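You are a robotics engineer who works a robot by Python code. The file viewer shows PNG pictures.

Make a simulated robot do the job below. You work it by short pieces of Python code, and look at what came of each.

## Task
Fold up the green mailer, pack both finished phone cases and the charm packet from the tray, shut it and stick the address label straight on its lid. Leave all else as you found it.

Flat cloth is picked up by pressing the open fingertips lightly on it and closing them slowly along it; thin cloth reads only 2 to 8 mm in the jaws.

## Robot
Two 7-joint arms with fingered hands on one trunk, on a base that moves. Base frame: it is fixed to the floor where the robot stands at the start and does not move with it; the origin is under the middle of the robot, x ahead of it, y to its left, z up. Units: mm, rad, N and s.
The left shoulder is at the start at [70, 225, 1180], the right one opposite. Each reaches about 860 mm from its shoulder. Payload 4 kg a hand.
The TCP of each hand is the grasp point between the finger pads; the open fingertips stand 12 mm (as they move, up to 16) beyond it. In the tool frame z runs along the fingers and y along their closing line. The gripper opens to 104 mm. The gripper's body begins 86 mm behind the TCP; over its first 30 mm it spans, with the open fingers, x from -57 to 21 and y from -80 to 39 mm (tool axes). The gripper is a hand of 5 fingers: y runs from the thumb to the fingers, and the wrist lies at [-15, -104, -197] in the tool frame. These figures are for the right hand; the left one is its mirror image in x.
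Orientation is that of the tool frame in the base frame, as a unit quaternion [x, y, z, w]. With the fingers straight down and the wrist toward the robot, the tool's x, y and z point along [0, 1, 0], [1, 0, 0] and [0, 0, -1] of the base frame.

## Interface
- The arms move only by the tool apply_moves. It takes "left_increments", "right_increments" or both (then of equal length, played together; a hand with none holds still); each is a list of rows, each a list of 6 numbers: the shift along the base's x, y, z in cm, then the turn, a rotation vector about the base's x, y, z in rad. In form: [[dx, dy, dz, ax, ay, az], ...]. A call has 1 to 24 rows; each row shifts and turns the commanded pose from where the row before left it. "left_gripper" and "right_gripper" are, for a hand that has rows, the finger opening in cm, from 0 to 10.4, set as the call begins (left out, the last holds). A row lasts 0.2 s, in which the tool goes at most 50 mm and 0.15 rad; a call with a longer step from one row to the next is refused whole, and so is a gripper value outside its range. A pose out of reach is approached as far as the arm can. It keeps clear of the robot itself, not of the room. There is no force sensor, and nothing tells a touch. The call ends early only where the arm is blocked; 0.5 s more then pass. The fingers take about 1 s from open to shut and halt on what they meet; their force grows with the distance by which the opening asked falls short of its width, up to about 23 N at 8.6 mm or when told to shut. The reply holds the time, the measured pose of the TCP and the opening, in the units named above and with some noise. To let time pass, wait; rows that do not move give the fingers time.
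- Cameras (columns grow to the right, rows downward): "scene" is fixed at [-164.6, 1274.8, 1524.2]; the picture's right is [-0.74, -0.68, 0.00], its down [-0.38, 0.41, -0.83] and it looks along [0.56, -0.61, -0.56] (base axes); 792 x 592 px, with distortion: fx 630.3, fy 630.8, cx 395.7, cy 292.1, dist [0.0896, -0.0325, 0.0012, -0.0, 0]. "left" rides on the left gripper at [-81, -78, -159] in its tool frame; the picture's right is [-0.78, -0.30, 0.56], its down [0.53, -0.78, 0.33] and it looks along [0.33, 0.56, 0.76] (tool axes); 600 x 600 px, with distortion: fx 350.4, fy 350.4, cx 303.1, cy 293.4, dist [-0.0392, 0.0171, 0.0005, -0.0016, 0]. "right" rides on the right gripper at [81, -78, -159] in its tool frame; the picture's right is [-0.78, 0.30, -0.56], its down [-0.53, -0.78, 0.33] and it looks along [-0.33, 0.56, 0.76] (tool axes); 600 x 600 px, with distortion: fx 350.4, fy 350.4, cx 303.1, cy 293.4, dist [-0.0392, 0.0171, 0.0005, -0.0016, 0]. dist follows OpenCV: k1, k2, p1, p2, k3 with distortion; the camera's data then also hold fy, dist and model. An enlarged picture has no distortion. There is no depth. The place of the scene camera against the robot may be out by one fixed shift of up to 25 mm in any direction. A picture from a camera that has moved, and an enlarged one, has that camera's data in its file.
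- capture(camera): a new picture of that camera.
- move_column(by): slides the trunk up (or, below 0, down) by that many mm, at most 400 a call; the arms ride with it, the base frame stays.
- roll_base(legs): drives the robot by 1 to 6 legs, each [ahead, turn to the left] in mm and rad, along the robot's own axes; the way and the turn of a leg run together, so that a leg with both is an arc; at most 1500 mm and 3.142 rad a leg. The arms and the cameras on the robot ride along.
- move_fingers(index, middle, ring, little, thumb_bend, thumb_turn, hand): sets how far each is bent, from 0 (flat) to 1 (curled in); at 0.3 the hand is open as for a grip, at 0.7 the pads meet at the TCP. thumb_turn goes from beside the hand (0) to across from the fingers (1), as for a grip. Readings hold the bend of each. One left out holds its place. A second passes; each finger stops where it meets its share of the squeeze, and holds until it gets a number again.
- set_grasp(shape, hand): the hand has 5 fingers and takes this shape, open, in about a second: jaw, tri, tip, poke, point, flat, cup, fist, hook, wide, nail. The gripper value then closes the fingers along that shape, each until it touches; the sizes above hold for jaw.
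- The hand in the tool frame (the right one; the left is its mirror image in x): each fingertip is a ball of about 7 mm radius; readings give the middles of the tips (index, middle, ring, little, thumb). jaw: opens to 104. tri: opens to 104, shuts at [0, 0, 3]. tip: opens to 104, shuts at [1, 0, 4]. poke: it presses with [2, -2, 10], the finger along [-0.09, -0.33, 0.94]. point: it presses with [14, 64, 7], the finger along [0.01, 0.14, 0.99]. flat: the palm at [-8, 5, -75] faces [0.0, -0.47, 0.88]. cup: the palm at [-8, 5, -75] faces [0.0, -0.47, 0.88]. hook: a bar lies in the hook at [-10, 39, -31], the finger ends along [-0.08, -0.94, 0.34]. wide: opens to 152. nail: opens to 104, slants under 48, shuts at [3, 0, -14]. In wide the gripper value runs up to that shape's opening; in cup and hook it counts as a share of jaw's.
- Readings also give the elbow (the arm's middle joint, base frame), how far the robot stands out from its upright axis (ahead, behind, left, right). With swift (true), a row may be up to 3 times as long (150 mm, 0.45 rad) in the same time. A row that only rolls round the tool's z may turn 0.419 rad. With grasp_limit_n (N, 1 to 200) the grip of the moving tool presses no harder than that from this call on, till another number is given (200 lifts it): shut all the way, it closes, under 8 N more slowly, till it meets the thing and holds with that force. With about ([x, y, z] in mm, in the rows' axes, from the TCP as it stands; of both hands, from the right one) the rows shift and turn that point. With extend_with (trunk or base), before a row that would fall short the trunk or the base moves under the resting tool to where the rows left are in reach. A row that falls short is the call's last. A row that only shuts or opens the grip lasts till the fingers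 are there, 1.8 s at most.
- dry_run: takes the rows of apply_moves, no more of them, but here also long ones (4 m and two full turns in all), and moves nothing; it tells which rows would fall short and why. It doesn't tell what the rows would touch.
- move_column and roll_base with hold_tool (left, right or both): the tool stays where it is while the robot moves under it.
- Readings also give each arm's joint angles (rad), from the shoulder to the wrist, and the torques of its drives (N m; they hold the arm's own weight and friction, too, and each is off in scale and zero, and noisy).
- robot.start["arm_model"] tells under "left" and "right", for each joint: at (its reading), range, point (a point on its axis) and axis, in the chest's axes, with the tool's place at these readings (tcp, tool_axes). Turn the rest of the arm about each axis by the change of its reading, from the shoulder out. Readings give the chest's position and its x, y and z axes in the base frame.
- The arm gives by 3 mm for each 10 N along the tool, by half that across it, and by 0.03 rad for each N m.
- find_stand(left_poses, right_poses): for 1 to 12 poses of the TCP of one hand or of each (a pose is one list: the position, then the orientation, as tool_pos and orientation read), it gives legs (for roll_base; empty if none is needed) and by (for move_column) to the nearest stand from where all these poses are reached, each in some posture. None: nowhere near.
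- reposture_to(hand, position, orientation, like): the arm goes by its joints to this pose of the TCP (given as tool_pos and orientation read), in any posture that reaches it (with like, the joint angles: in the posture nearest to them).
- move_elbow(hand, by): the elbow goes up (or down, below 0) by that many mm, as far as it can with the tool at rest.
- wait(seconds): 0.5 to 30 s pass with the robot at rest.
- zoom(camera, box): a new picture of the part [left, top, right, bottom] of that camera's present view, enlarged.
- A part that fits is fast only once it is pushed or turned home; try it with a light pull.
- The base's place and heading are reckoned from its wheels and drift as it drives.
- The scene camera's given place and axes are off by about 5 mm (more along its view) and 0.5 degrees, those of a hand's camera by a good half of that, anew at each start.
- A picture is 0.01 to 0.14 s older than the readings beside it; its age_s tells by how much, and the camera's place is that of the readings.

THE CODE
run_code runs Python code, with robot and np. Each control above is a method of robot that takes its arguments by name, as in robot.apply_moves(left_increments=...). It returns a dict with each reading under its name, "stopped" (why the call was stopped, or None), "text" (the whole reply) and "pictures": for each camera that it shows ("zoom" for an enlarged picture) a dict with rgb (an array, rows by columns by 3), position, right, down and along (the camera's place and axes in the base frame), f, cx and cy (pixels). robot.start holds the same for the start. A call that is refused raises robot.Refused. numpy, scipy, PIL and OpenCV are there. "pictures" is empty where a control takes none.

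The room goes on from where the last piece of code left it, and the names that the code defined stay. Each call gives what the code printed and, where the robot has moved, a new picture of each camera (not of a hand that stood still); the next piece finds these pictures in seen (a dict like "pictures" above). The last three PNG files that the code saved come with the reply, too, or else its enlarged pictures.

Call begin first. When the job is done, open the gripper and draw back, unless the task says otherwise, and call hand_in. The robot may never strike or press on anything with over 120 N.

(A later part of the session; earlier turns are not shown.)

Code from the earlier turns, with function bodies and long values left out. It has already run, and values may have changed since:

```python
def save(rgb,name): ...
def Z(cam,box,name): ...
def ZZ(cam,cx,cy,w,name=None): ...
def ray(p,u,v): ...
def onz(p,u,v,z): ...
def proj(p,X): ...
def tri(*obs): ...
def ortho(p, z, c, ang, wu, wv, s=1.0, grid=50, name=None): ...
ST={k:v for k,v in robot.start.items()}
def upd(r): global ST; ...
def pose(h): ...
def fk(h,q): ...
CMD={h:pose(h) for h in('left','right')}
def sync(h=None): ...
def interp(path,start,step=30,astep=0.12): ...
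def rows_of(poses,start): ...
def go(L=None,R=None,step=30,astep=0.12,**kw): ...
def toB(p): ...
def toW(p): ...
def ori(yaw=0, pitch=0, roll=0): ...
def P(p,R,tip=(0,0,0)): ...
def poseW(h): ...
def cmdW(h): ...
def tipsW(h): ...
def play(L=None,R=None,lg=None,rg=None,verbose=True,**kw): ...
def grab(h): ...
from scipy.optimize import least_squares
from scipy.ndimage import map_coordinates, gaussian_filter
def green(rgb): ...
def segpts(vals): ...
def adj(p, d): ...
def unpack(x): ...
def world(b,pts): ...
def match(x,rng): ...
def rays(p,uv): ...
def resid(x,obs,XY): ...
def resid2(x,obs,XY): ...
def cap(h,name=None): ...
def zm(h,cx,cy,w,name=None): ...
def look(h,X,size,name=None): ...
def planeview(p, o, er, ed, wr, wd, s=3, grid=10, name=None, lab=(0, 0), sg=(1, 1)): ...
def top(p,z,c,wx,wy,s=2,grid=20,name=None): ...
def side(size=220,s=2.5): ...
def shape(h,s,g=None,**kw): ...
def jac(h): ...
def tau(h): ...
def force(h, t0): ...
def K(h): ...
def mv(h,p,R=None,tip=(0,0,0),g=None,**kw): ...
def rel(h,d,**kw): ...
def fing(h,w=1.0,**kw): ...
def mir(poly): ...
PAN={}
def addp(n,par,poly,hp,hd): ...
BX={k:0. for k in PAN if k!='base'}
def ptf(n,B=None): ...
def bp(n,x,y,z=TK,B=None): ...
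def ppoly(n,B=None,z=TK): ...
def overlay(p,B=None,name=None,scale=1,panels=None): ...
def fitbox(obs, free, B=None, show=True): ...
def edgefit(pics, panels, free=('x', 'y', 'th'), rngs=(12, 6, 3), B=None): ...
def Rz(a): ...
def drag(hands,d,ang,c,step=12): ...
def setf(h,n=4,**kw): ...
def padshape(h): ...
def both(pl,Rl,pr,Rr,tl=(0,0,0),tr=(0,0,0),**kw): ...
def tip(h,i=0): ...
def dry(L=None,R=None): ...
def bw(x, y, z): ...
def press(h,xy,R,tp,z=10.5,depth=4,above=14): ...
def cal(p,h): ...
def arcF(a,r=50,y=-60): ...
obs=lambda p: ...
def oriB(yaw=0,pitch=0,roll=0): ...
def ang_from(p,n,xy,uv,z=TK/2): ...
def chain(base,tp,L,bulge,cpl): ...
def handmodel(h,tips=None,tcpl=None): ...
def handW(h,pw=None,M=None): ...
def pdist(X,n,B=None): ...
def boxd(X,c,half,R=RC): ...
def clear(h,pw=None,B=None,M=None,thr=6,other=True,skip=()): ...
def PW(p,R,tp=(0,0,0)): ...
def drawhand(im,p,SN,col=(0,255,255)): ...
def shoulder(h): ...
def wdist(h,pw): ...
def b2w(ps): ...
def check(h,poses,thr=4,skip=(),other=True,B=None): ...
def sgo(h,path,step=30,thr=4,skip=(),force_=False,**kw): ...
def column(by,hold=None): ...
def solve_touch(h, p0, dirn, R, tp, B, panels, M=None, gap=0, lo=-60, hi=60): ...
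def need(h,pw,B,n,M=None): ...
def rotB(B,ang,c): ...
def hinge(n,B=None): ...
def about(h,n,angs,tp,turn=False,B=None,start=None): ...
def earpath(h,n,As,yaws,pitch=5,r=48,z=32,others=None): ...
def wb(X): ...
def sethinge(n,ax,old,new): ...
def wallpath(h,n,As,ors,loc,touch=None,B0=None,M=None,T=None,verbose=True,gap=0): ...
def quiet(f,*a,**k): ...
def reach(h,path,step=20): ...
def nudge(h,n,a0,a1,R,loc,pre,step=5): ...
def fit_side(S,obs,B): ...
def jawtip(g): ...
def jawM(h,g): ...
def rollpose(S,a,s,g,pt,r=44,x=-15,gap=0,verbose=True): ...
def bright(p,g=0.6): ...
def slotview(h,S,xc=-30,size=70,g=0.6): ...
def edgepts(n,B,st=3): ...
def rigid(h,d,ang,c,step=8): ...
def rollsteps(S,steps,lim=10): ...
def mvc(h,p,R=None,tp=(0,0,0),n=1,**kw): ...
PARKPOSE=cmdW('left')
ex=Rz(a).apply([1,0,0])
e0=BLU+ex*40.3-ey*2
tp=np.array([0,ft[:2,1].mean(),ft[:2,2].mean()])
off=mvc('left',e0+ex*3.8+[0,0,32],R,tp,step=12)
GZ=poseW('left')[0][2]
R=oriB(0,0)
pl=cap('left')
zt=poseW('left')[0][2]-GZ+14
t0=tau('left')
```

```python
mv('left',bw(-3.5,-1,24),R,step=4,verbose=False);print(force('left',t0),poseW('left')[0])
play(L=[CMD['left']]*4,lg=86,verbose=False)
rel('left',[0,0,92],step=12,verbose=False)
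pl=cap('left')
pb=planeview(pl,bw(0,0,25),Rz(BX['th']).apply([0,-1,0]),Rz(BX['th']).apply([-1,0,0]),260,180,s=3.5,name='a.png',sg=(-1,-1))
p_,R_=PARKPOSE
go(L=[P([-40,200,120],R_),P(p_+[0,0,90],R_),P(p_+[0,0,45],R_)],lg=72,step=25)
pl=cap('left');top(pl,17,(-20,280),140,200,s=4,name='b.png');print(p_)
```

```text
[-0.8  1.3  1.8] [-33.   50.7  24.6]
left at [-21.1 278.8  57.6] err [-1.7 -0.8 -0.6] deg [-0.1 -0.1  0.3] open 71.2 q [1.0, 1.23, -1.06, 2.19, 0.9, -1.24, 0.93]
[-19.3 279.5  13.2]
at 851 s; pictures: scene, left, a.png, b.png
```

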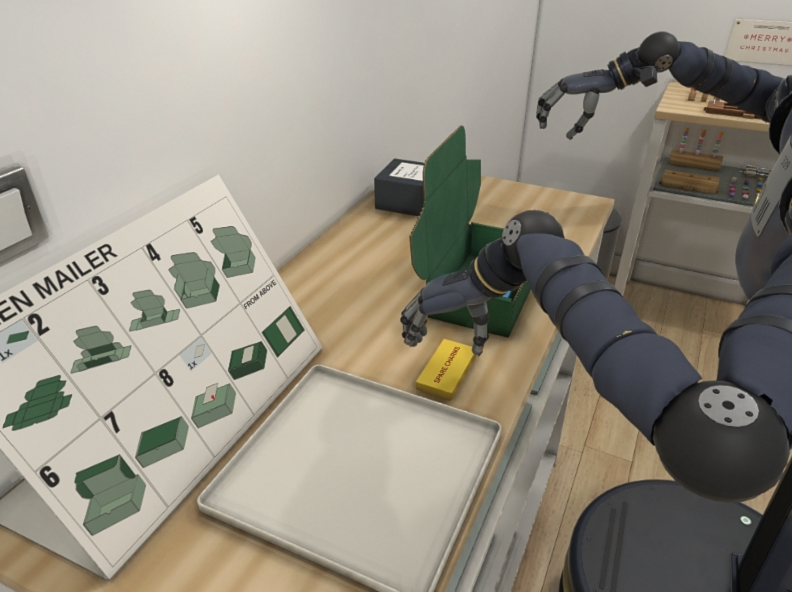

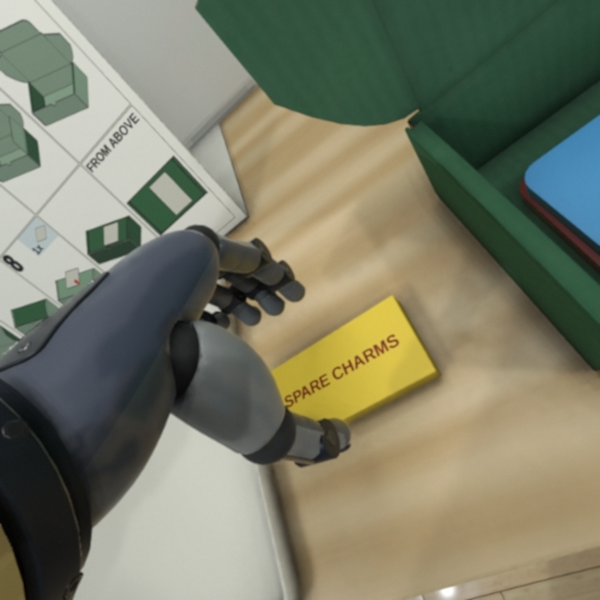

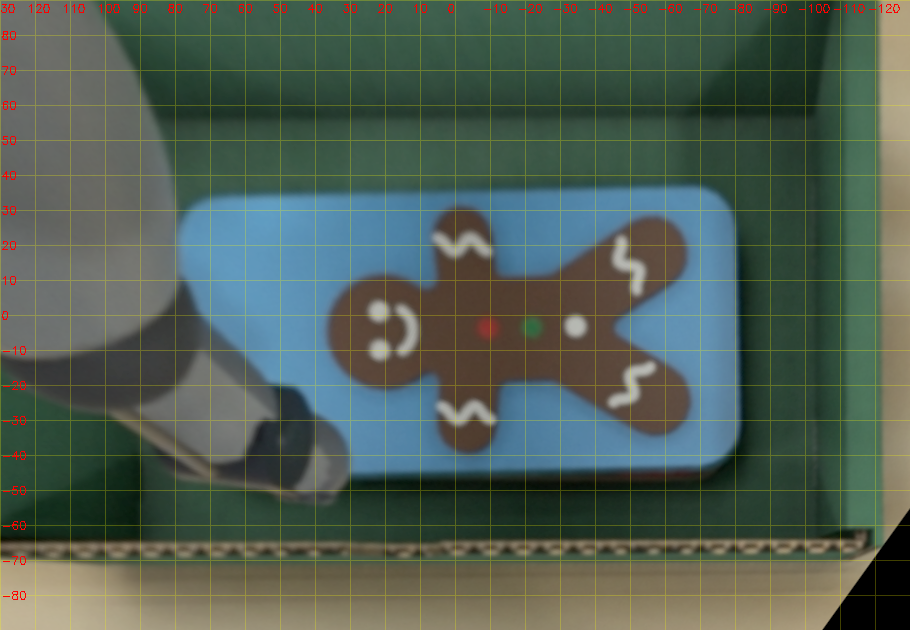

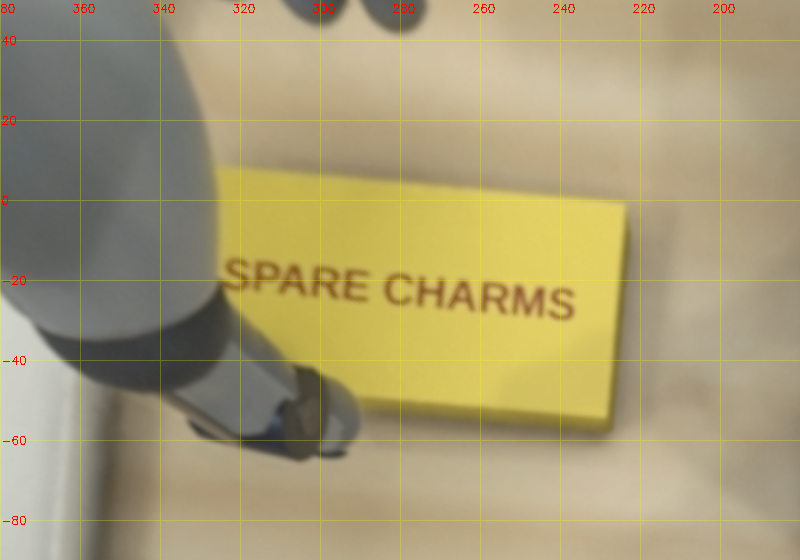

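```python
mv('left',[-22,279.5,14],ori(-5.3,0),step=10)
play(L=[CMD['left']]*6,lg=40,grasp_limit_n=9);GZ=poseW('left')[0][2]
rel('left',[0,0,40],step=10,verbose=False);print(ST['left_opening'])
R=oriB(0,0)
go(L=[P([-35,275,115],R),P(bw(-6,-10,115),R)],step=20,verbose=False)
mv('left',bw(-4,-10,55),R,step=10,verbose=False);t0=tau('left')
for z in (46,43,41,39.5):
    mv('left',bw(-4,-10,z),R,step=4,verbose=False);f=force('left',t0);print(z,f,poseW('left')[0])
    if f[2]>2.5: break
```

```text
left at [-21.8 278.6  15. ] err [ 0.2 -0.9  1. ] deg [-0.1  0.2  0.1] open 71.2 q [0.91, 1.22, -1.1, 2.17, 0.78, -1.16, 0.98]
left at [-21.8 278.6  15.1] err [ 0.2 -0.9  1.1] deg [-0.1  0.2  0.1] open 50.2 q [0.91, 1.22, -1.1, 2.17, 0.78, -1.16, 0.98]
49.8
46 [ 1.2 -2.2 -0.7] [-34.   40.6  46. ]
43 [ 1.2 -2.9 -1.2] [-34.4  42.5  43.1]
41 [ 0.3 -0.  -0.5] [-33.7  43.4  42.1]
39.5 [ 0.8 -0.7 -0.4] [-34.   41.7  39.1]
at 864 s; pictures: scene, left
```

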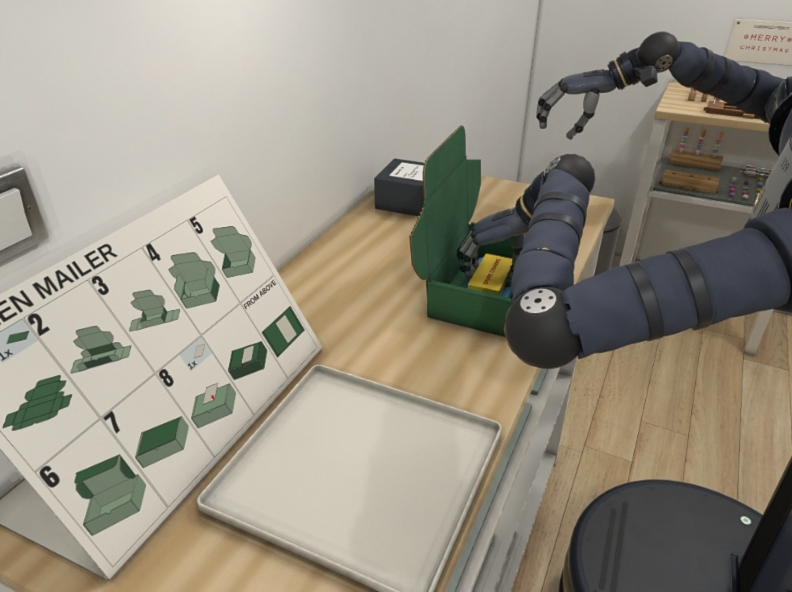

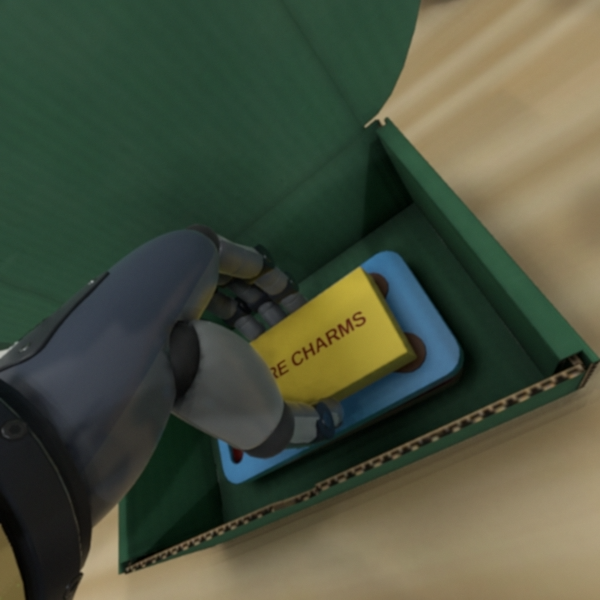

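```python
mv('left',bw(-4,-10,37.5),R,step=4,verbose=False);print(force('left',t0),poseW('left')[0])
play(L=[CMD['left']]*4,lg=66,verbose=False)
rel('left',[0,0,80],step=12,verbose=False)
pl=cap('left');overlay(pl,name='a.png',panels=['base','front','back','iL','iR','pL','pR','lid','flR'])
sgo('left',[P([-110,250,200],ori(-20,20))])
zm('scene',175,440,330,'b.png')
```

```text
[ 0.9 -0.8  0.8] [-34.4  41.4  38.6]
NOT MOVED left {} of 24 wrist dist 206 340
Traceback (most recent call last):
  File "code129", line 6, in <module>
    sgo('left',[P([-110,250,200],ori(-20,20))])
    ~~~^^^^^^^^^^^^^^^^^^^^^^^^^^^^^^^^^^^^^^^^
  File "code41", line 6, in sgo
    print('NOT MOVED',h,w,'of',len(fine),'wrist dist',d0,d1);raise RuntimeError('check')
                                                             ^^^^^^^^^^^^^^^^^^^^^^^^^^^
RuntimeError: check
at 868 s; pictures: scene, left, a.png
```

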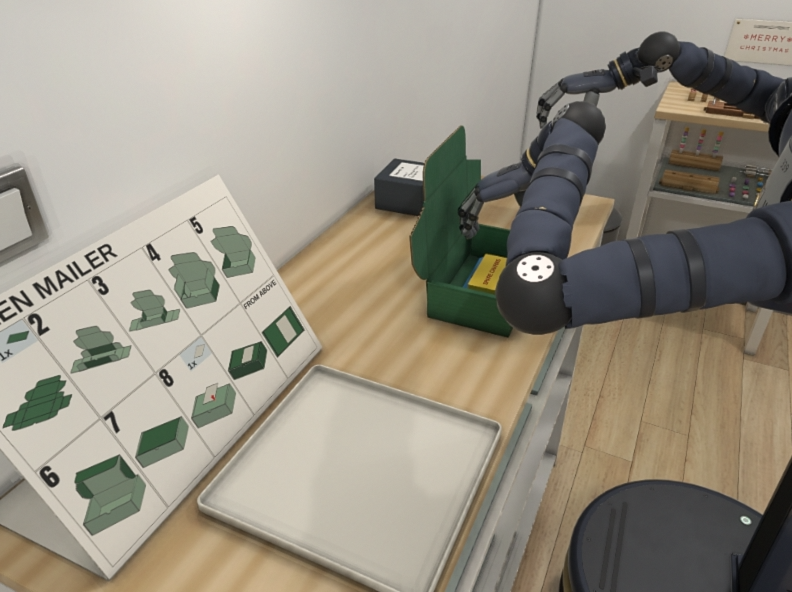

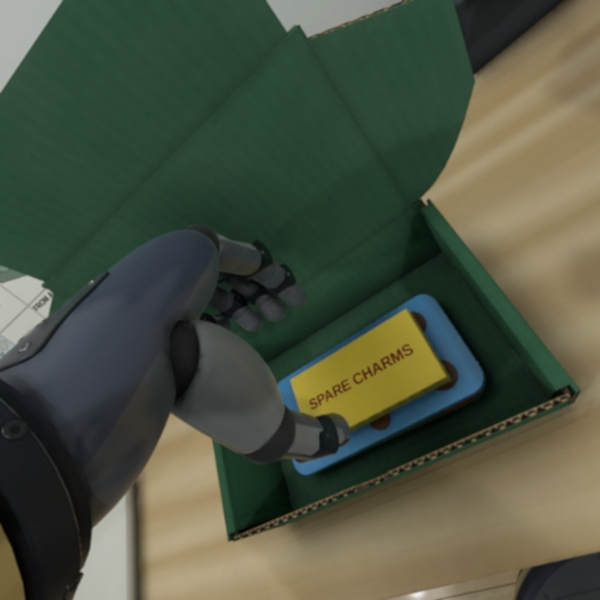

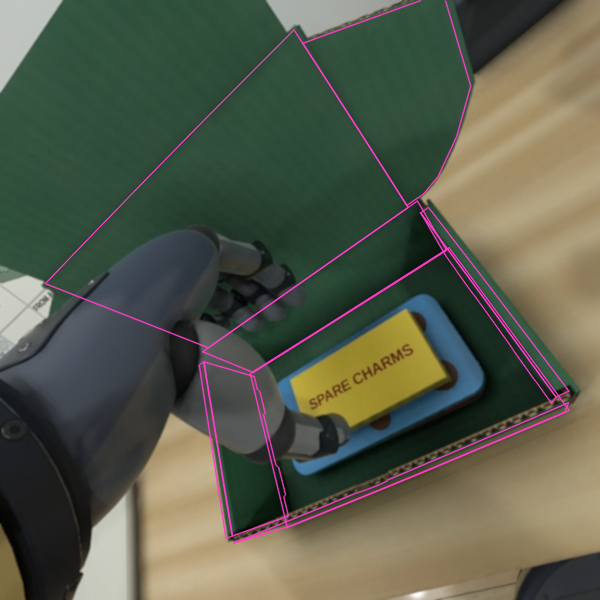

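```python
upd(robot.roll_base(legs=[[-100,0]]));upd(robot.wait(seconds=0.5));sync()
column(90)
sgo('left',[P([-130,200,200],ori(-25,15))])
sgo('right',[P([-140,-120,200],ori(25,15))])
pl=cap('left');pr=cap('right');ps=cap('scene')
edgefit([pl,pr],['sL','sR','front','base'])
overlay(pl,name='a.png');overlay(pr,name='b.png')
zm('scene',175,440,330,'c.png')
```

```text
chest [-628.3   34.5  379.9] [-133.6   47.8  207.1] [-171.4 -340.4  259.8]
left at [-130.6  199.1  200. ] err [-0.6 -0.9  0. ] deg [ 0.  0. -0.] open 65.3 q [1.1, 1.22, -1.1, 2.35, 0.83, -1.03, 0.86]
right at [-140.1 -120.3  199.8] err [-0.1 -0.3 -0.2] deg [ 0.  -0.3 -0.3] open 45.0 q [-0.93, 2.29, 0.75, 2.29, 0.59, -0.65, 1.52]
{'x': -30.7, 'y': 50.1, 'th': -3.6} n 108 rms 0.42
at 877 s; pictures: scene, right, left, a.png, b.png, c.png
```

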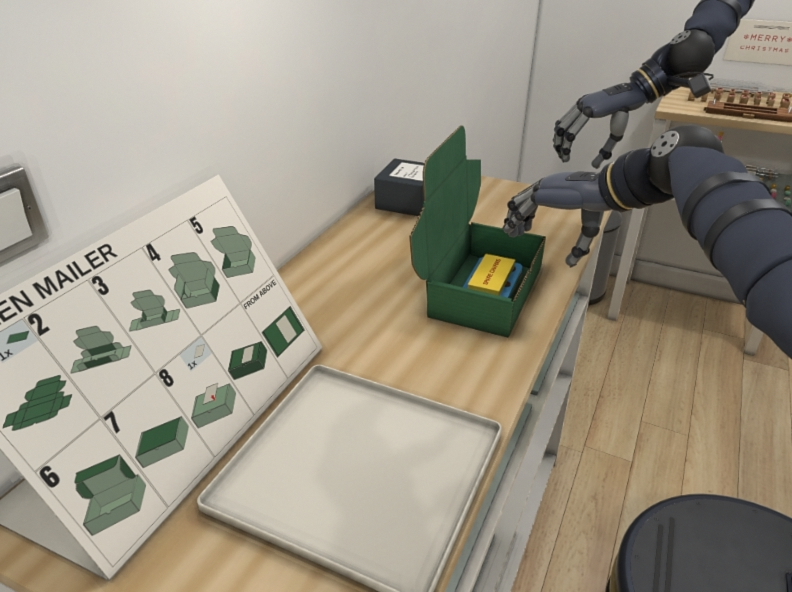

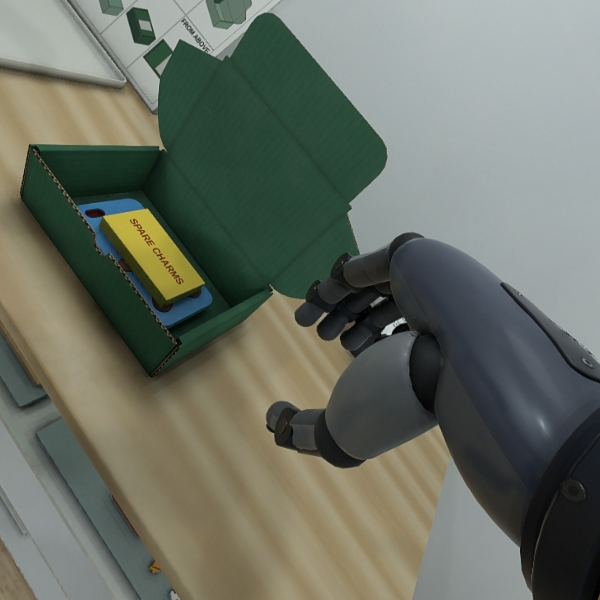

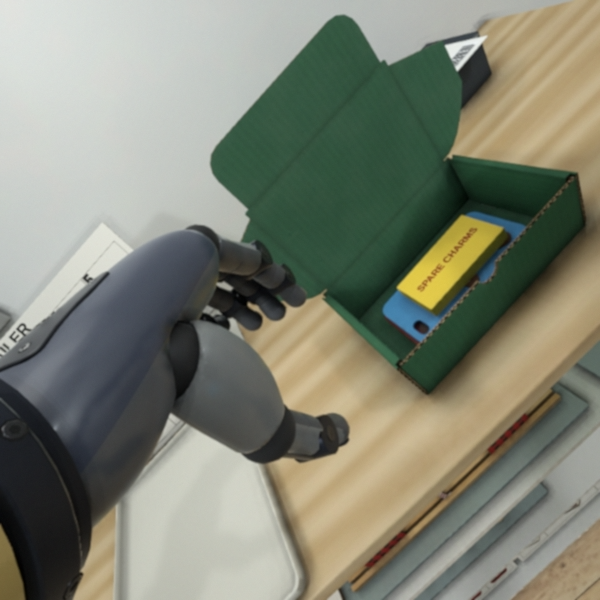

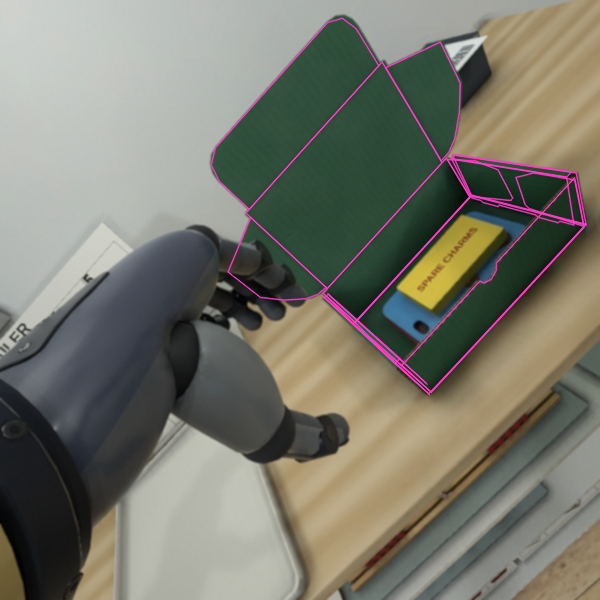

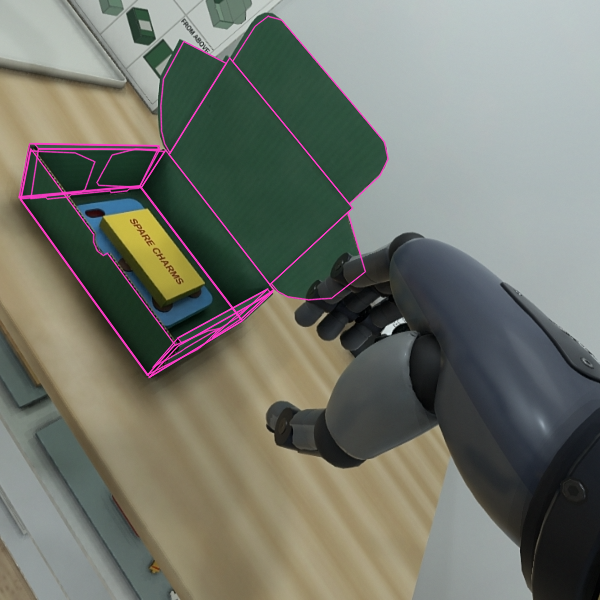

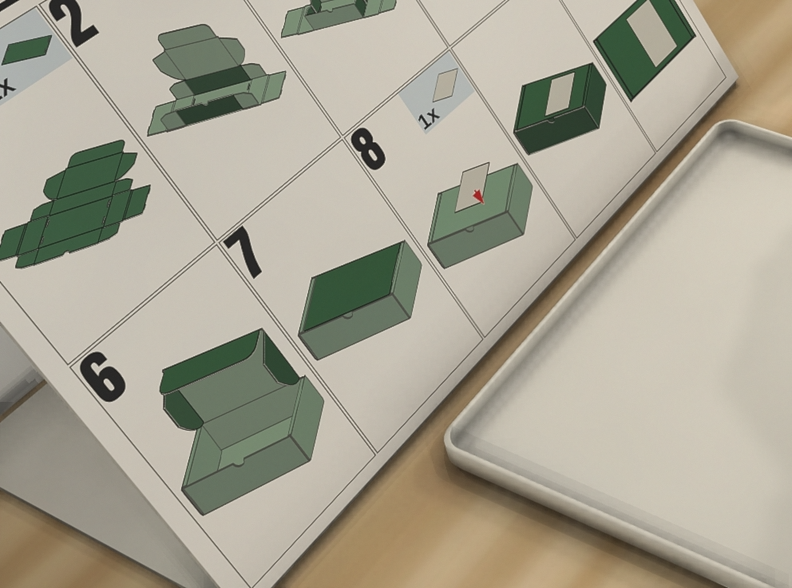

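```python
for n in ['back','lid','tuck','flR','sR','pR','iR','front']:
    print(n,PAN[n]['hp'],PAN[n]['hd'],np.round(wb(hinge(n)[0]),1))
print(PAN['sR']['poly'],PAN['pR']['poly'],PAN['iR']['poly'])
print(np.round([wb(x) for x in ppoly('pR',z=0)],1),np.round([wb(x) for x in ppoly('pR',z=3)],1))
p1=look('left',bw(72,-106,72),70);overlay(p1,name='a.png',panels=['back','lid','flR','pR'])
p2=look('right',bw(72,106,72),70);overlay(p2,name='b.png',panels=['back','lid','flL','pL'])
p3=look('scene',bw(72,106,72),100);overlay(p3,name='c.png',panels=['back','lid','flL','pL'])
```

```text
back [70.   0.   1.5] [ 0. -1.  0.] [70.  0.  2.]
lid [136.5   0.    1.5] [ 0. -1.  0.] [78.8  0.  67.9]
tuck [270.5   0.    1.5] [ 0. -1.  0.] [ 92.    0.  201.3]
flR [   0.  -102.     1.5] [-1.  0.  0.] [  65.4 -102.   -67.9]
sR [   0.  -112.3    1.5] [-1.  0.  0.] [   0.  -112.3    2. ]
pR [   0.  -182.     1.5] [-1.  0.  0.] [   0.  -112.3   71.7]
iR [   0.  -188.     1.5] [-1.  0.  0.] [   0.  -106.3   71.7]
front [-70.    0.    1.5] [0. 1. 0.] [-70.  -0.   2.]
[[ -70.  -112.3]
 [  70.  -112.3]
 [  70.  -182. ]
 [ -70.  -182. ]] [[ -66. -182.]
 [  66. -182.]
 [  66. -188.]
 [ -66. -188.]] [[ -66.  -188. ]
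 [  66.  -188. ]
 [  63.  -253.3]
 [  49.  -253.3]
 [  47.  -256.5]
 [  25.  -256.5]
 [  23.  -253.3]
 [ -23.  -253.3]
 [ -25.  -256.5]
 [ -47.  -256.5]
 [ -49.  -253.3]
 [ -63.  -253.3]]
[[ -66.  -112.3   73.2]
 [  66.  -112.3   73.2]
 [  66.  -106.3   73.2]
 [ -66.  -106.3   73.2]] [[ -66.  -112.3   70.2]
 [  66.  -112.3   70.2]
 [  66.  -106.3   70.2]
 [ -66.  -106.3   70.2]]
at 877 s; pictures: a.png, b.png, c.png
```

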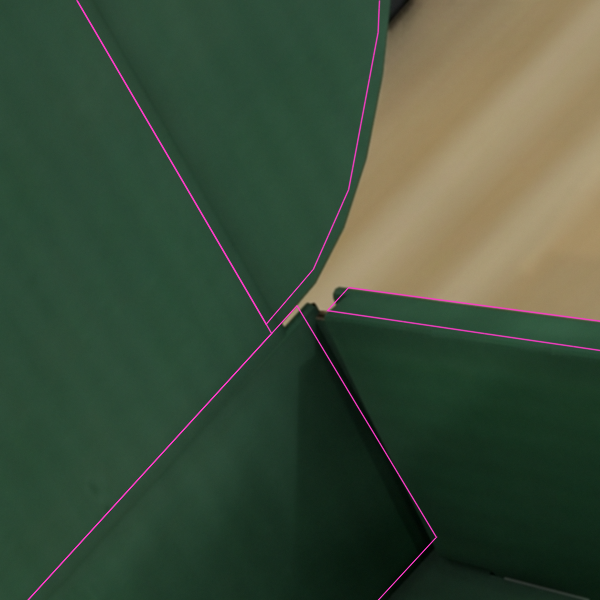

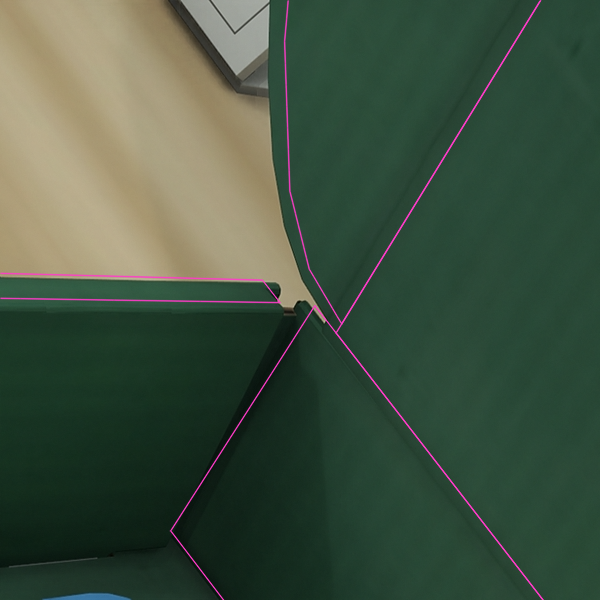

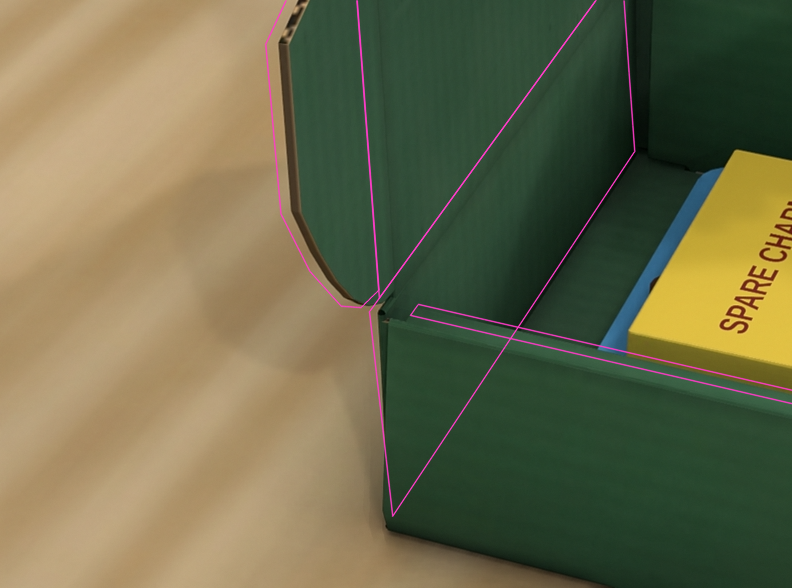

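```python
def silfit(pics,panels,free,rngs=(10,5,3),B=None,w0=0.02,minbright=250):
    # fits outline edges of green panels against any bright, non-green background
    B=B or BX;S=[]
    for n in panels:
        q=PAN[n]['poly'];c=q.mean(0)
        for i in range(len(q)):
            a,b_=q[i],q[(i+1)%len(q)];L=np.linalg.norm(b_-a)
            if L<20: continue
            nr=np.array([b_[1]-a[1],a[0]-b_[0]])/L
            if nr@((a+b_)/2-c)<0: nr=-nr
            for t in np.linspace(6,L-6,max(2,int(L/10))): S.append((n,a+(b_-a)*t/L,nr,(b_-a)/L))
    for rng in rngs:
        ob=[]
        for p in pics:
            rgb=p['rgb'].astype(float);H,W=rgb.shape[:2];rr=gaussian_filter(rgb[...,0],0.6);gg=gaussian_filter(rgb[...,1],0.6);sm=gaussian_filter(rgb.sum(-1),0.6)+3
            T={n:ptf(n,B) for n in panels};ts=np.linspace(-rng,rng,int(rng*6)+1)
            for n,a,nr,tg in S:
                R,t=T[n];Xm=R@np.r_[a,1.5]+t;v=Xm-p['position']
                if v@p['along']<30 or np.hypot(v@p['right'],v@p['down'])>1.3*(v@p['along']): continue
                e=R@np.r_[tg,0];o=np.cross(e,v);o/=np.linalg.norm(o)
                if abs(o@(R@np.r_[nr,0]))<0.15: continue
                if o@(R@np.r_[nr,0])<0:o=-o
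                zf=3.0 if o@R[:,2]>0 else 0.0
                X=R@np.r_[a,zf]+t+ts[:,None]*o;uv=proj(p,X)
                if uv.min()<3 or uv[:,0].max()>W-4 or uv[:,1].max()>H-4: continue
                cc=[uv[:,1],uv[:,0]];r_=map_coordinates(rr,cc,order=1);g_=map_coordinates(gg,cc,order=1);s_=map_coordinates(sm,cc,order=1);g=(g_-r_)/s_
                if g[0]<0.1 or g[-1]>0.04 or s_[-1]<minbright: continue
                th=(r_[0]+r_[-1])/2;j=len(ts)-np.argmax(r_[::-1]<th)
                if j>=len(ts): continue
                u=uv[j-1]+(th-r_[j-1])/(r_[j]-r_[j-1])*(uv[j]-uv[j-1]);ob.append((n,np.r_[a,zf],np.r_[tg,0],*ray(p,*u)))
        if len(ob)<6: print('too few',len(ob));return
        def res(v):
            b=dict(B);b.update(zip(free,v));T={n:ptf(n,b) for n in panels};o=[]
            for n,a,tg,o_,d in ob:
                R,t=T[n];c=np.cross(R@tg,d);o.append((R@a+t-o_)@c/np.linalg.norm(c))
            return np.r_[o,(v-v0)*w0]
        v0=np.array([B[k] for k in free],float);s=least_squares(res,v0,loss='soft_l1',f_scale=0.7);B.update(zip(free,map(float,s.x)))
    from collections import Counter
    print({k:round(B[k],1) for k in free},dict(Counter(o[0] for o in ob)),'rms',round(float(np.sqrt(np.mean(s.fun**2))),2))
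zl=look('left',bw(60,0,160),330);zr=look('right',bw(60,0,160),330)
silfit([zl,zr,pl,pr],['tuck','flL','flR','lid'],['back','lid','tuck','flL','flR'],w0=0.3)
overlay(zl,name='a.png');overlay(zr,name='b.png')
print(wb(hinge('lid')[0]),wb(hinge('tuck')[0]),wb(bp('tuck',332,0,1.5)))
```

```text
{'back': 84.7, 'lid': 0.6, 'tuck': -2.6, 'flL': 0.2, 'flR': 6.4} {'tuck': 84, 'flL': 29, 'flR': 34, 'lid': 8} rms 0.62
[76.1 -0.  68.2] [ 87.    0.  201.8] [ 94.8  -0.  262.8]
at 877 s; pictures: a.png, b.png
```

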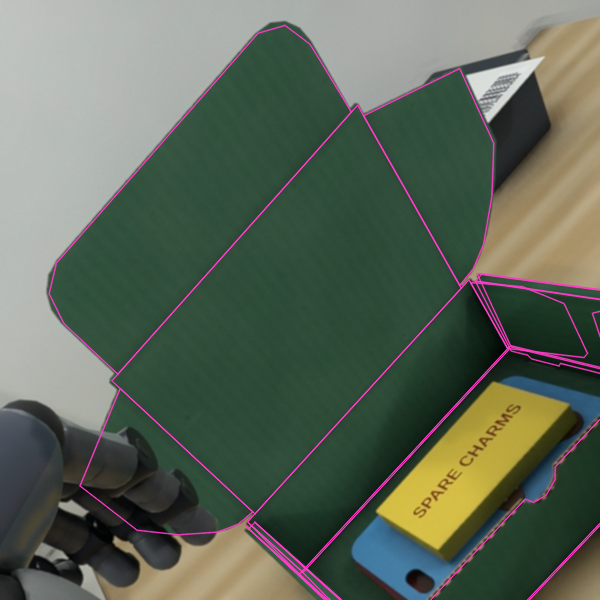

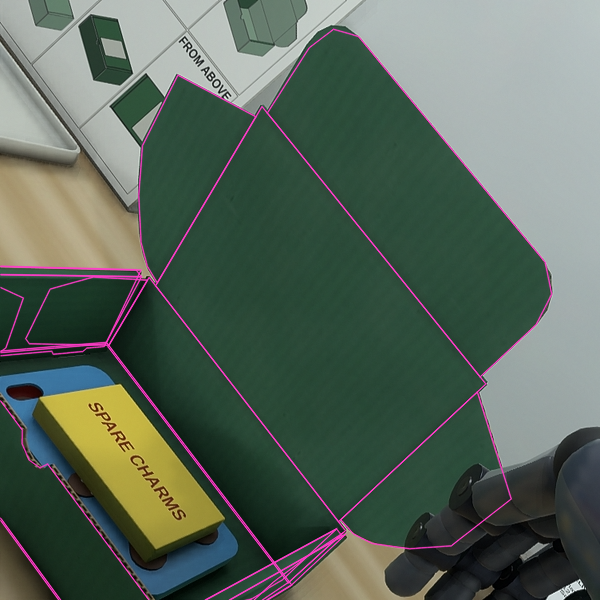

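```python
def flappath(h,n,angs,B,R,g,u=92,r=45):
    s=1 if n=='flL' else -1;M=jawM(h,g);tp=np.array([-6*s,g/2+7,3.5]);out=[]
    for a in angs:
        b=dict(B,**{n:a});Rn,t=ptf(n,b);nin=Rn[:,2]
        p0=bp(n,136.5+u,s*(102+r),-7,b)
        q,what=solve_touch(h,p0,nin,R,tp,b,[n],M=M,lo=-25,hi=20)
        out.append((a,q,what,b))
    return out,tp,M
BP=dict(BX,back=80,lid=-5,tuck=8)
pin=bp('tuck',270.5+25,-62,1.5,BP);Rp=oriB(-4,-3);print(wb(pin))
othL=handW('left',PW(pin,Rp,(0,0,3.5)),jawM('left',2))
print('pinch',clear('left',PW(pin,Rp,(0,0,3.5)),B=BP,M=jawM('left',2),other=False),wdist('left',PW(pin,Rp,(0,0,3.5))))
for roll,yaw in ((70,0),(60,10)):
    Rf=oriB(yaw,0,roll)
    pth,tpf,M=flappath('right','flR',[6,20,40,60,80,100],BP,Rf,85)
    for a,q,what,b in pth:
        print(roll,a,np.round(wb(q)),what,clear('right',PW(q,Rf,tpf),B=b,M=M,other=othL,skip=('flR',),thr=8),round(wdist('right',PW(q,Rf,tpf))))
```

```text
[119.3 -62.  221.7]
pinch {'tuck': ('idx3', -1.2)} 595.0738996783806
70 6 [ 109. -148.  155.] ('flR', 'idx3') {} 517
70 20 [  98. -147.  158.] ('flR', 'idx3') {} 506
70 40 [  84. -142.  162.] ('flR', 'idx3') {} 490
70 60 [  72. -132.  165.] ('flR', 'idx3') {} 477
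70 80 [  64. -118.  167.] ('flR', 'idx3') {} 468
70 100 [  61. -103.  168.] ('flR', 'idx3') {} 464
60 6 [ 109. -148.  155.] ('flR', 'idx3') {} 541
60 20 [  98. -147.  158.] ('flR', 'idx3') {} 530
60 40 [  84. -142.  162.] ('flR', 'idx3') {} 514
60 60 [  72. -132.  165.] ('flR', 'idx3') {} 500
60 80 [  64. -118.  167.] ('flR', 'idx3') {} 491
60 100 [  61. -103.  168.] ('flR', 'idx3') {} 487
at 877 s; pictures: none, as the robot has not moved
```

```python
Rf=oriB(5,0,65)
pth,tpf,M=flappath('right','flR',[6,15,25,35,45,55,65,75,85,95,102],BP,Rf,85)
pre=pth[0][1]+Rz(BX['th']).apply([14,-55,12])
play(R=[CMD['right']]*3,rg=85,verbose=False)
sgo('right',[P([-80,-200,220],ori(15,5,30)),P(pre,Rf,tpf)])
print(toW(ST['right_elbow']))
Rp=oriB(-4,-3);tpp=np.array([0,0,3.5])
pin0=bp('tuck',270.5+25,-62,1.5)
play(L=[CMD['left']]*3,lg=45,verbose=False)
sgo('left',[P([-60,120,300],ori(-15,5)),P(pin0+[0,0,70],Rp,tpp)])
print(reach('left',[P(pin0,Rp,tpp),P(pin,Rp,tpp)]),reach('right',[P(q,Rf,tpf) for a,q,w,b in pth]))
```

```text
right hand would fall short: row 10, 11 (row 10: joint 1, 2 at its end (1 is at the shoulder); short by 7.0 mm and 0.035 rad; another posture of the arm reaches the last pose; with extend_with the robot looks for a place from which the rows are in reach)
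Traceback (most recent call last):
  File "code134", line 6, in <module>
    sgo('right',[P([-80,-200,220],ori(15,5,30)),P(pre,Rf,tpf)])
    ~~~^^^^^^^^^^^^^^^^^^^^^^^^^^^^^^^^^^^^^^^^^^^^^^^^^^^^^^^^
  File "code41", line 10, in sgo
    if 'every row is in reach' not in t: print(t.split('\n')[0]);raise RuntimeError('reach')
                                                                 ^^^^^^^^^^^^^^^^^^^^^^^^^^^
RuntimeError: reach
at 878 s; pictures: scene, right
```

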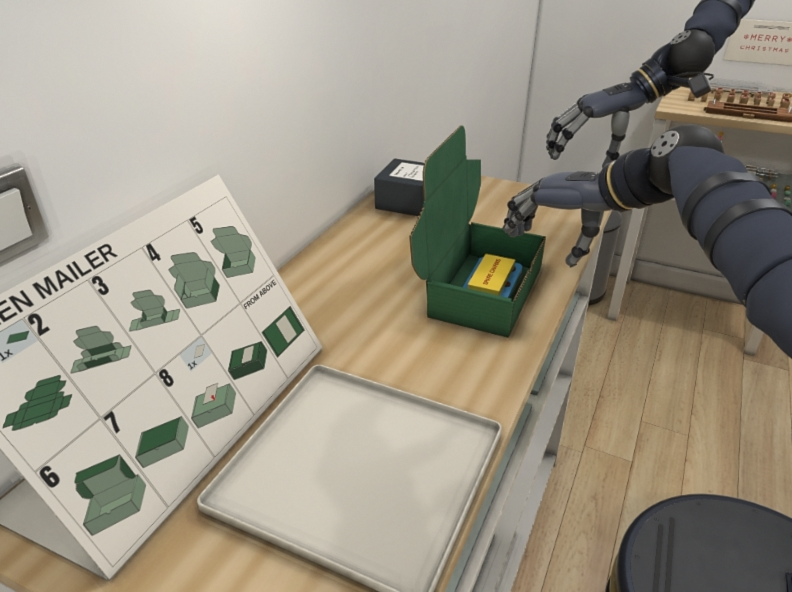

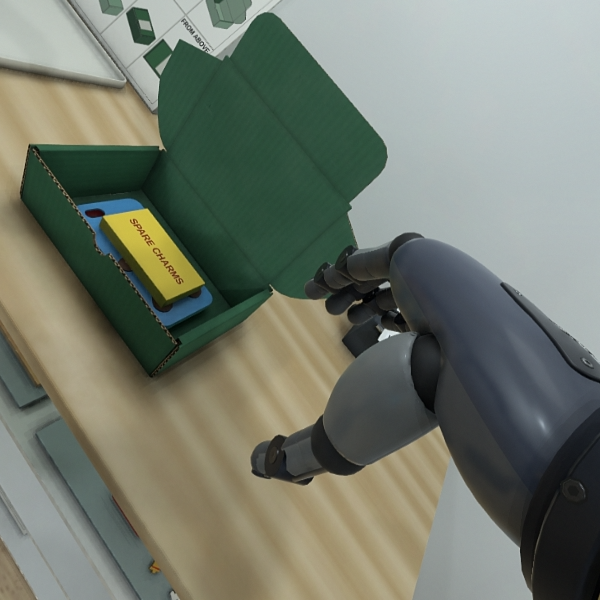

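```python
print(toW(ST['right_elbow']))
upd(robot.move_elbow(hand='right',by=-330));print(toW(ST['right_elbow']),ST['right_joint angles'],poseW('right')[0]-cmdW('right')[0])
sgo('right',[P([-80,-200,220],ori(15,5,30)),P(pre,Rf,tpf)])
print(toW(ST['right_elbow']))
Rp=oriB(-4,-3);tpp=np.array([0,0,3.5])
pin0=bp('tuck',270.5+25,-62,1.5)
play(L=[CMD['left']]*3,lg=45,verbose=False)
sgo('left',[P([-60,120,300],ori(-15,5)),P(pin0+[0,0,70],Rp,tpp)])
print(reach('left',[P(pin0,Rp,tpp),P(pin,Rp,tpp)]),reach('right',[P(q,Rf,tpf) for a,q,w,b in pth]))
```

```text
[-395.8 -441.5  507.9]
[-401.  -468.7  454.1] [-1.133, 2.176, 1.007, 2.293, 0.709, -0.75, 1.292] [ 0.6 -1.5  0.6]
right hand would fall short: row 10, 11 (row 10: joint 1, 2 at its end (1 is at the shoulder); short by 7.0 mm and 0.035 rad; another posture of the arm reaches the last pose; with extend_with the robot looks for a place from which the rows are in reach)
Traceback (most recent call last):
  File "code135", line 4, in <module>
    sgo('right',[P([-80,-200,220],ori(15,5,30)),P(pre,Rf,tpf)])
    ~~~^^^^^^^^^^^^^^^^^^^^^^^^^^^^^^^^^^^^^^^^^^^^^^^^^^^^^^^^
  File "code41", line 10, in sgo
    if 'every row is in reach' not in t: print(t.split('\n')[0]);raise RuntimeError('reach')
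                                                                 ^^^^^^^^^^^^^^^^^^^^^^^^^^^
RuntimeError: reach
at 879 s; pictures: scene
```

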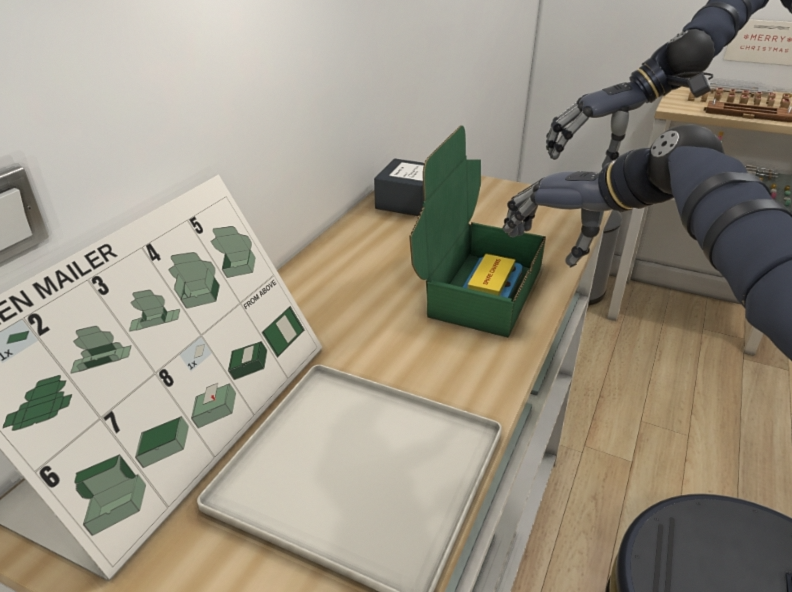

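```python
def repost(h,pw,like):
    p_,R_=P(*pw)
    upd(robot.reposture_to(hand=h,position=list(map(float,p_)),orientation=list(map(float,R_.as_quat())),like=like))
    upd(robot.wait(seconds=0.5));sync(h);print(poseW(h)[0],ST[h+'_joint angles'],'elbow',toW(ST[h+'_elbow']))
sgo('right',[P([-150,-260,290],ori(20,10,10))])
repost('right',([-110,-270,270],ori(10,5,45)),[0.8,0.6,-0.7,1.9,0.3,-0.9,0.5])
print(reach('right',[P(pre,Rf,tpf)]+[P(q,Rf,tpf) for a,q,w,b in pth]))
```

```text
right at [-151.6 -261.6  290.3] err [-1.6 -1.6  0.3] deg [ 0.  -0.1 -0.1] open 84.7 q [-0.5, 1.83, 0.65, 2.1, 1.72, -0.74, 0.39]
[-109.7 -270.1  270.1] [0.703, 1.19, -0.442, 1.768, 1.859, -1.028, 0.393] elbow [-492.5 -504.7  292. ]
(True, 'every row is in reach')
at 884 s; pictures: scene, right
```

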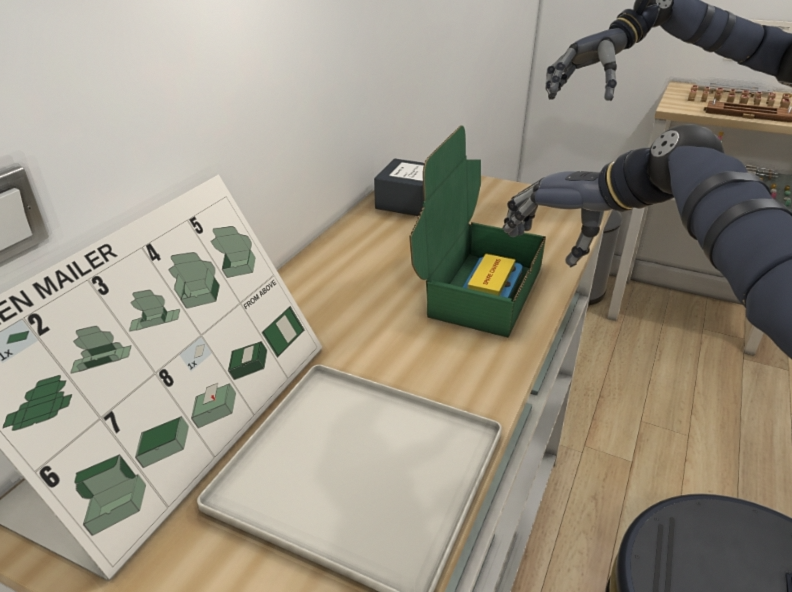

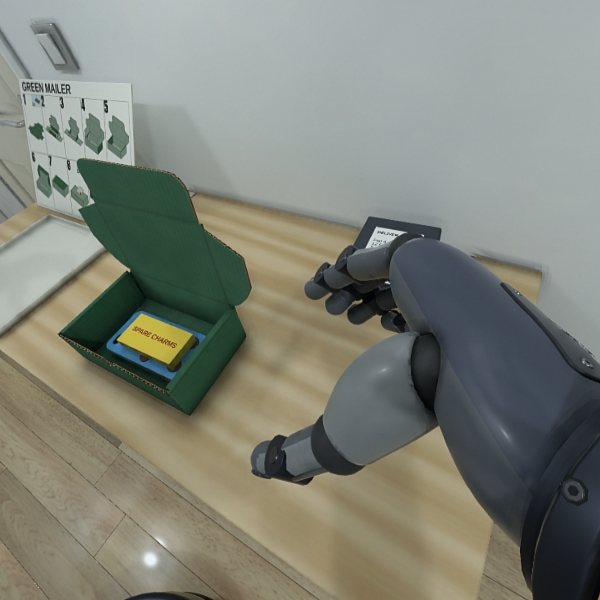

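```python
sgo('right',[P(pre,Rf,tpf)])
Rp=oriB(-4,-3);tpp=np.array([0,0,3.5])
pin0=bp('tuck',270.5+25,-62,1.5)
play(L=[CMD['left']]*3,lg=45,verbose=False)
sgo('left',[P([-60,120,300],ori(-15,5)),P(pin0+[3,0,70],Rp,tpp)])
sgo('left',[P(pin0,Rp,tpp)],step=15)
play(L=[CMD['left']]*6,lg=0,grasp_limit_n=15)
pr=cap('right');overlay(pr,name='a.png')
```

```text
right at [  29.7 -165.8  163.7] err [-0.5  1.   0.3] deg [ 0.  -0.1  0.4] open 84.7 q [0.79, 0.62, -0.58, 1.22, 1.81, -0.89, 0.24]
left at [ 58.  -17.7 298.9] err [-0.6 -0.2 -1.2] deg [ 0.  0. -0.] open 45.2 q [1.61, 0.07, -1.2, 1.0, 0.97, -1.49, 0.78]
left at [ 54.7 -18.5 230.1] err [-1.  -1.1  0. ] deg [ 0.  0. -0.] open 45.2 q [1.49, 0.11, -1.23, 1.09, 0.9, -1.43, 0.84]
left at [ 55.7 -17.7 229.4] err [ 0.1 -0.2 -0.7] deg [-0.1 -0.  -0. ] open 0.2 q [1.49, 0.11, -1.23, 1.1, 0.89, -1.43, 0.84]
at 896 s; pictures: scene, right, left, a.png
```

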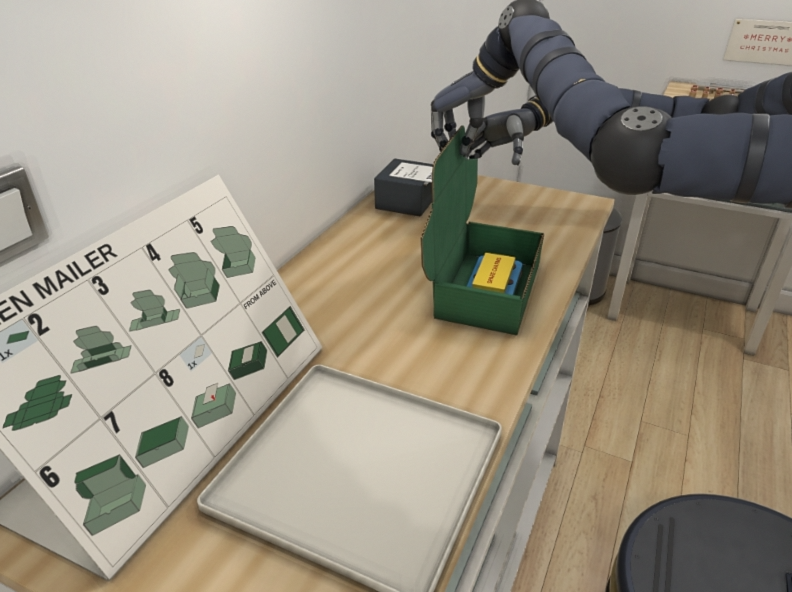

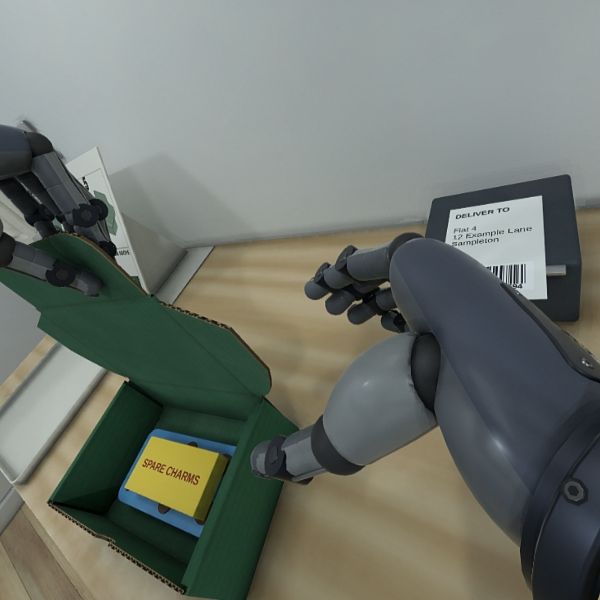

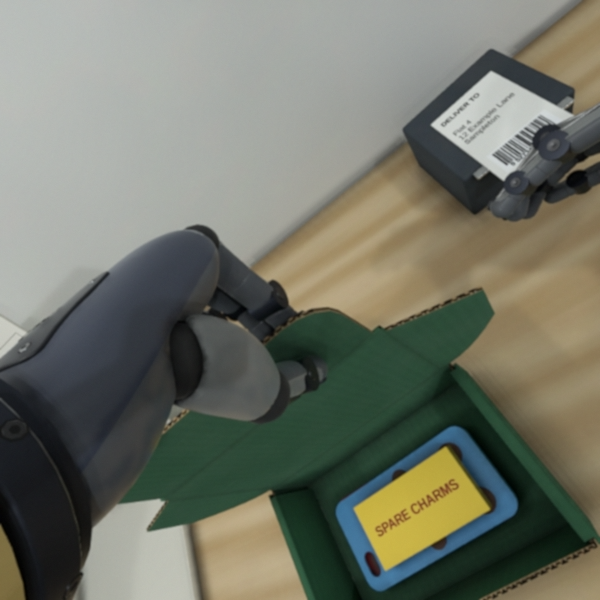

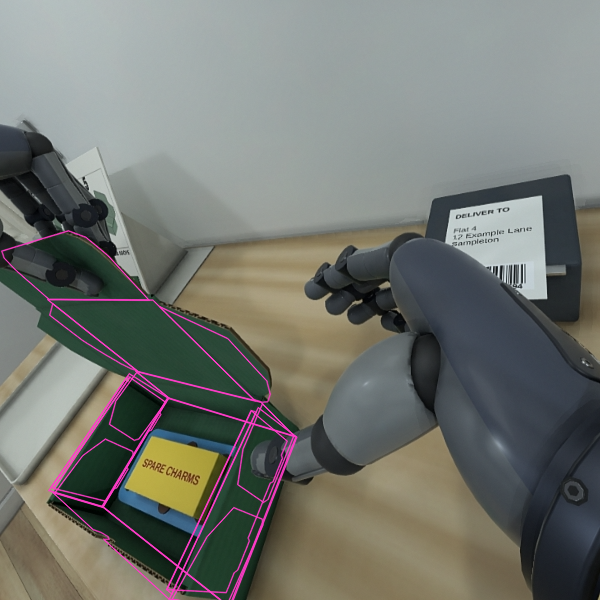

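```python
BX.update(rotB(BX,3.5,pin0))
pl=cap('left');pr=cap('right');edgefit([pl,pr],['sL','sR','front','base'])
mv('left',cmdW('left')[0]+Rz(BX['th']).apply([28,0,-4.5]),Rz(-2)*cmdW('left')[1],step=5)
BX.update(back=80,lid=-5,tuck=8)
pl=cap('left');pr=cap('right');edgefit([pl,pr],['sL','sR','front','base'])
silfit([pl,pr,look('scene',bw(60,0,160),330)],['tuck','flL','flR','lid'],['back','lid','tuck','flL','flR'],w0=0.3)
overlay(pl,name='a.png');overlay(pr,name='b.png')
```

```text
{'x': -44.8, 'y': 42.6, 'th': 0.5} n 51 rms 0.45
left at [ 83.4 -17.6 225.1] err [-0.2 -0.4 -0.5] deg [0.1 0.2 0.3] open 0.2 q [1.5, 0.05, -1.22, 0.91, 0.91, -1.34, 0.71]
{'x': -39.3, 'y': 47.6, 'th': -0.5} n 36 rms 0.68
{'back': 79.2, 'lid': -3.7, 'tuck': 3.3, 'flL': 0.3, 'flR': 2.3} {'tuck': 18, 'flL': 14, 'flR': 26, 'lid': 3} rms 1.42
at 898 s; pictures: scene, left, a.png, b.png
```

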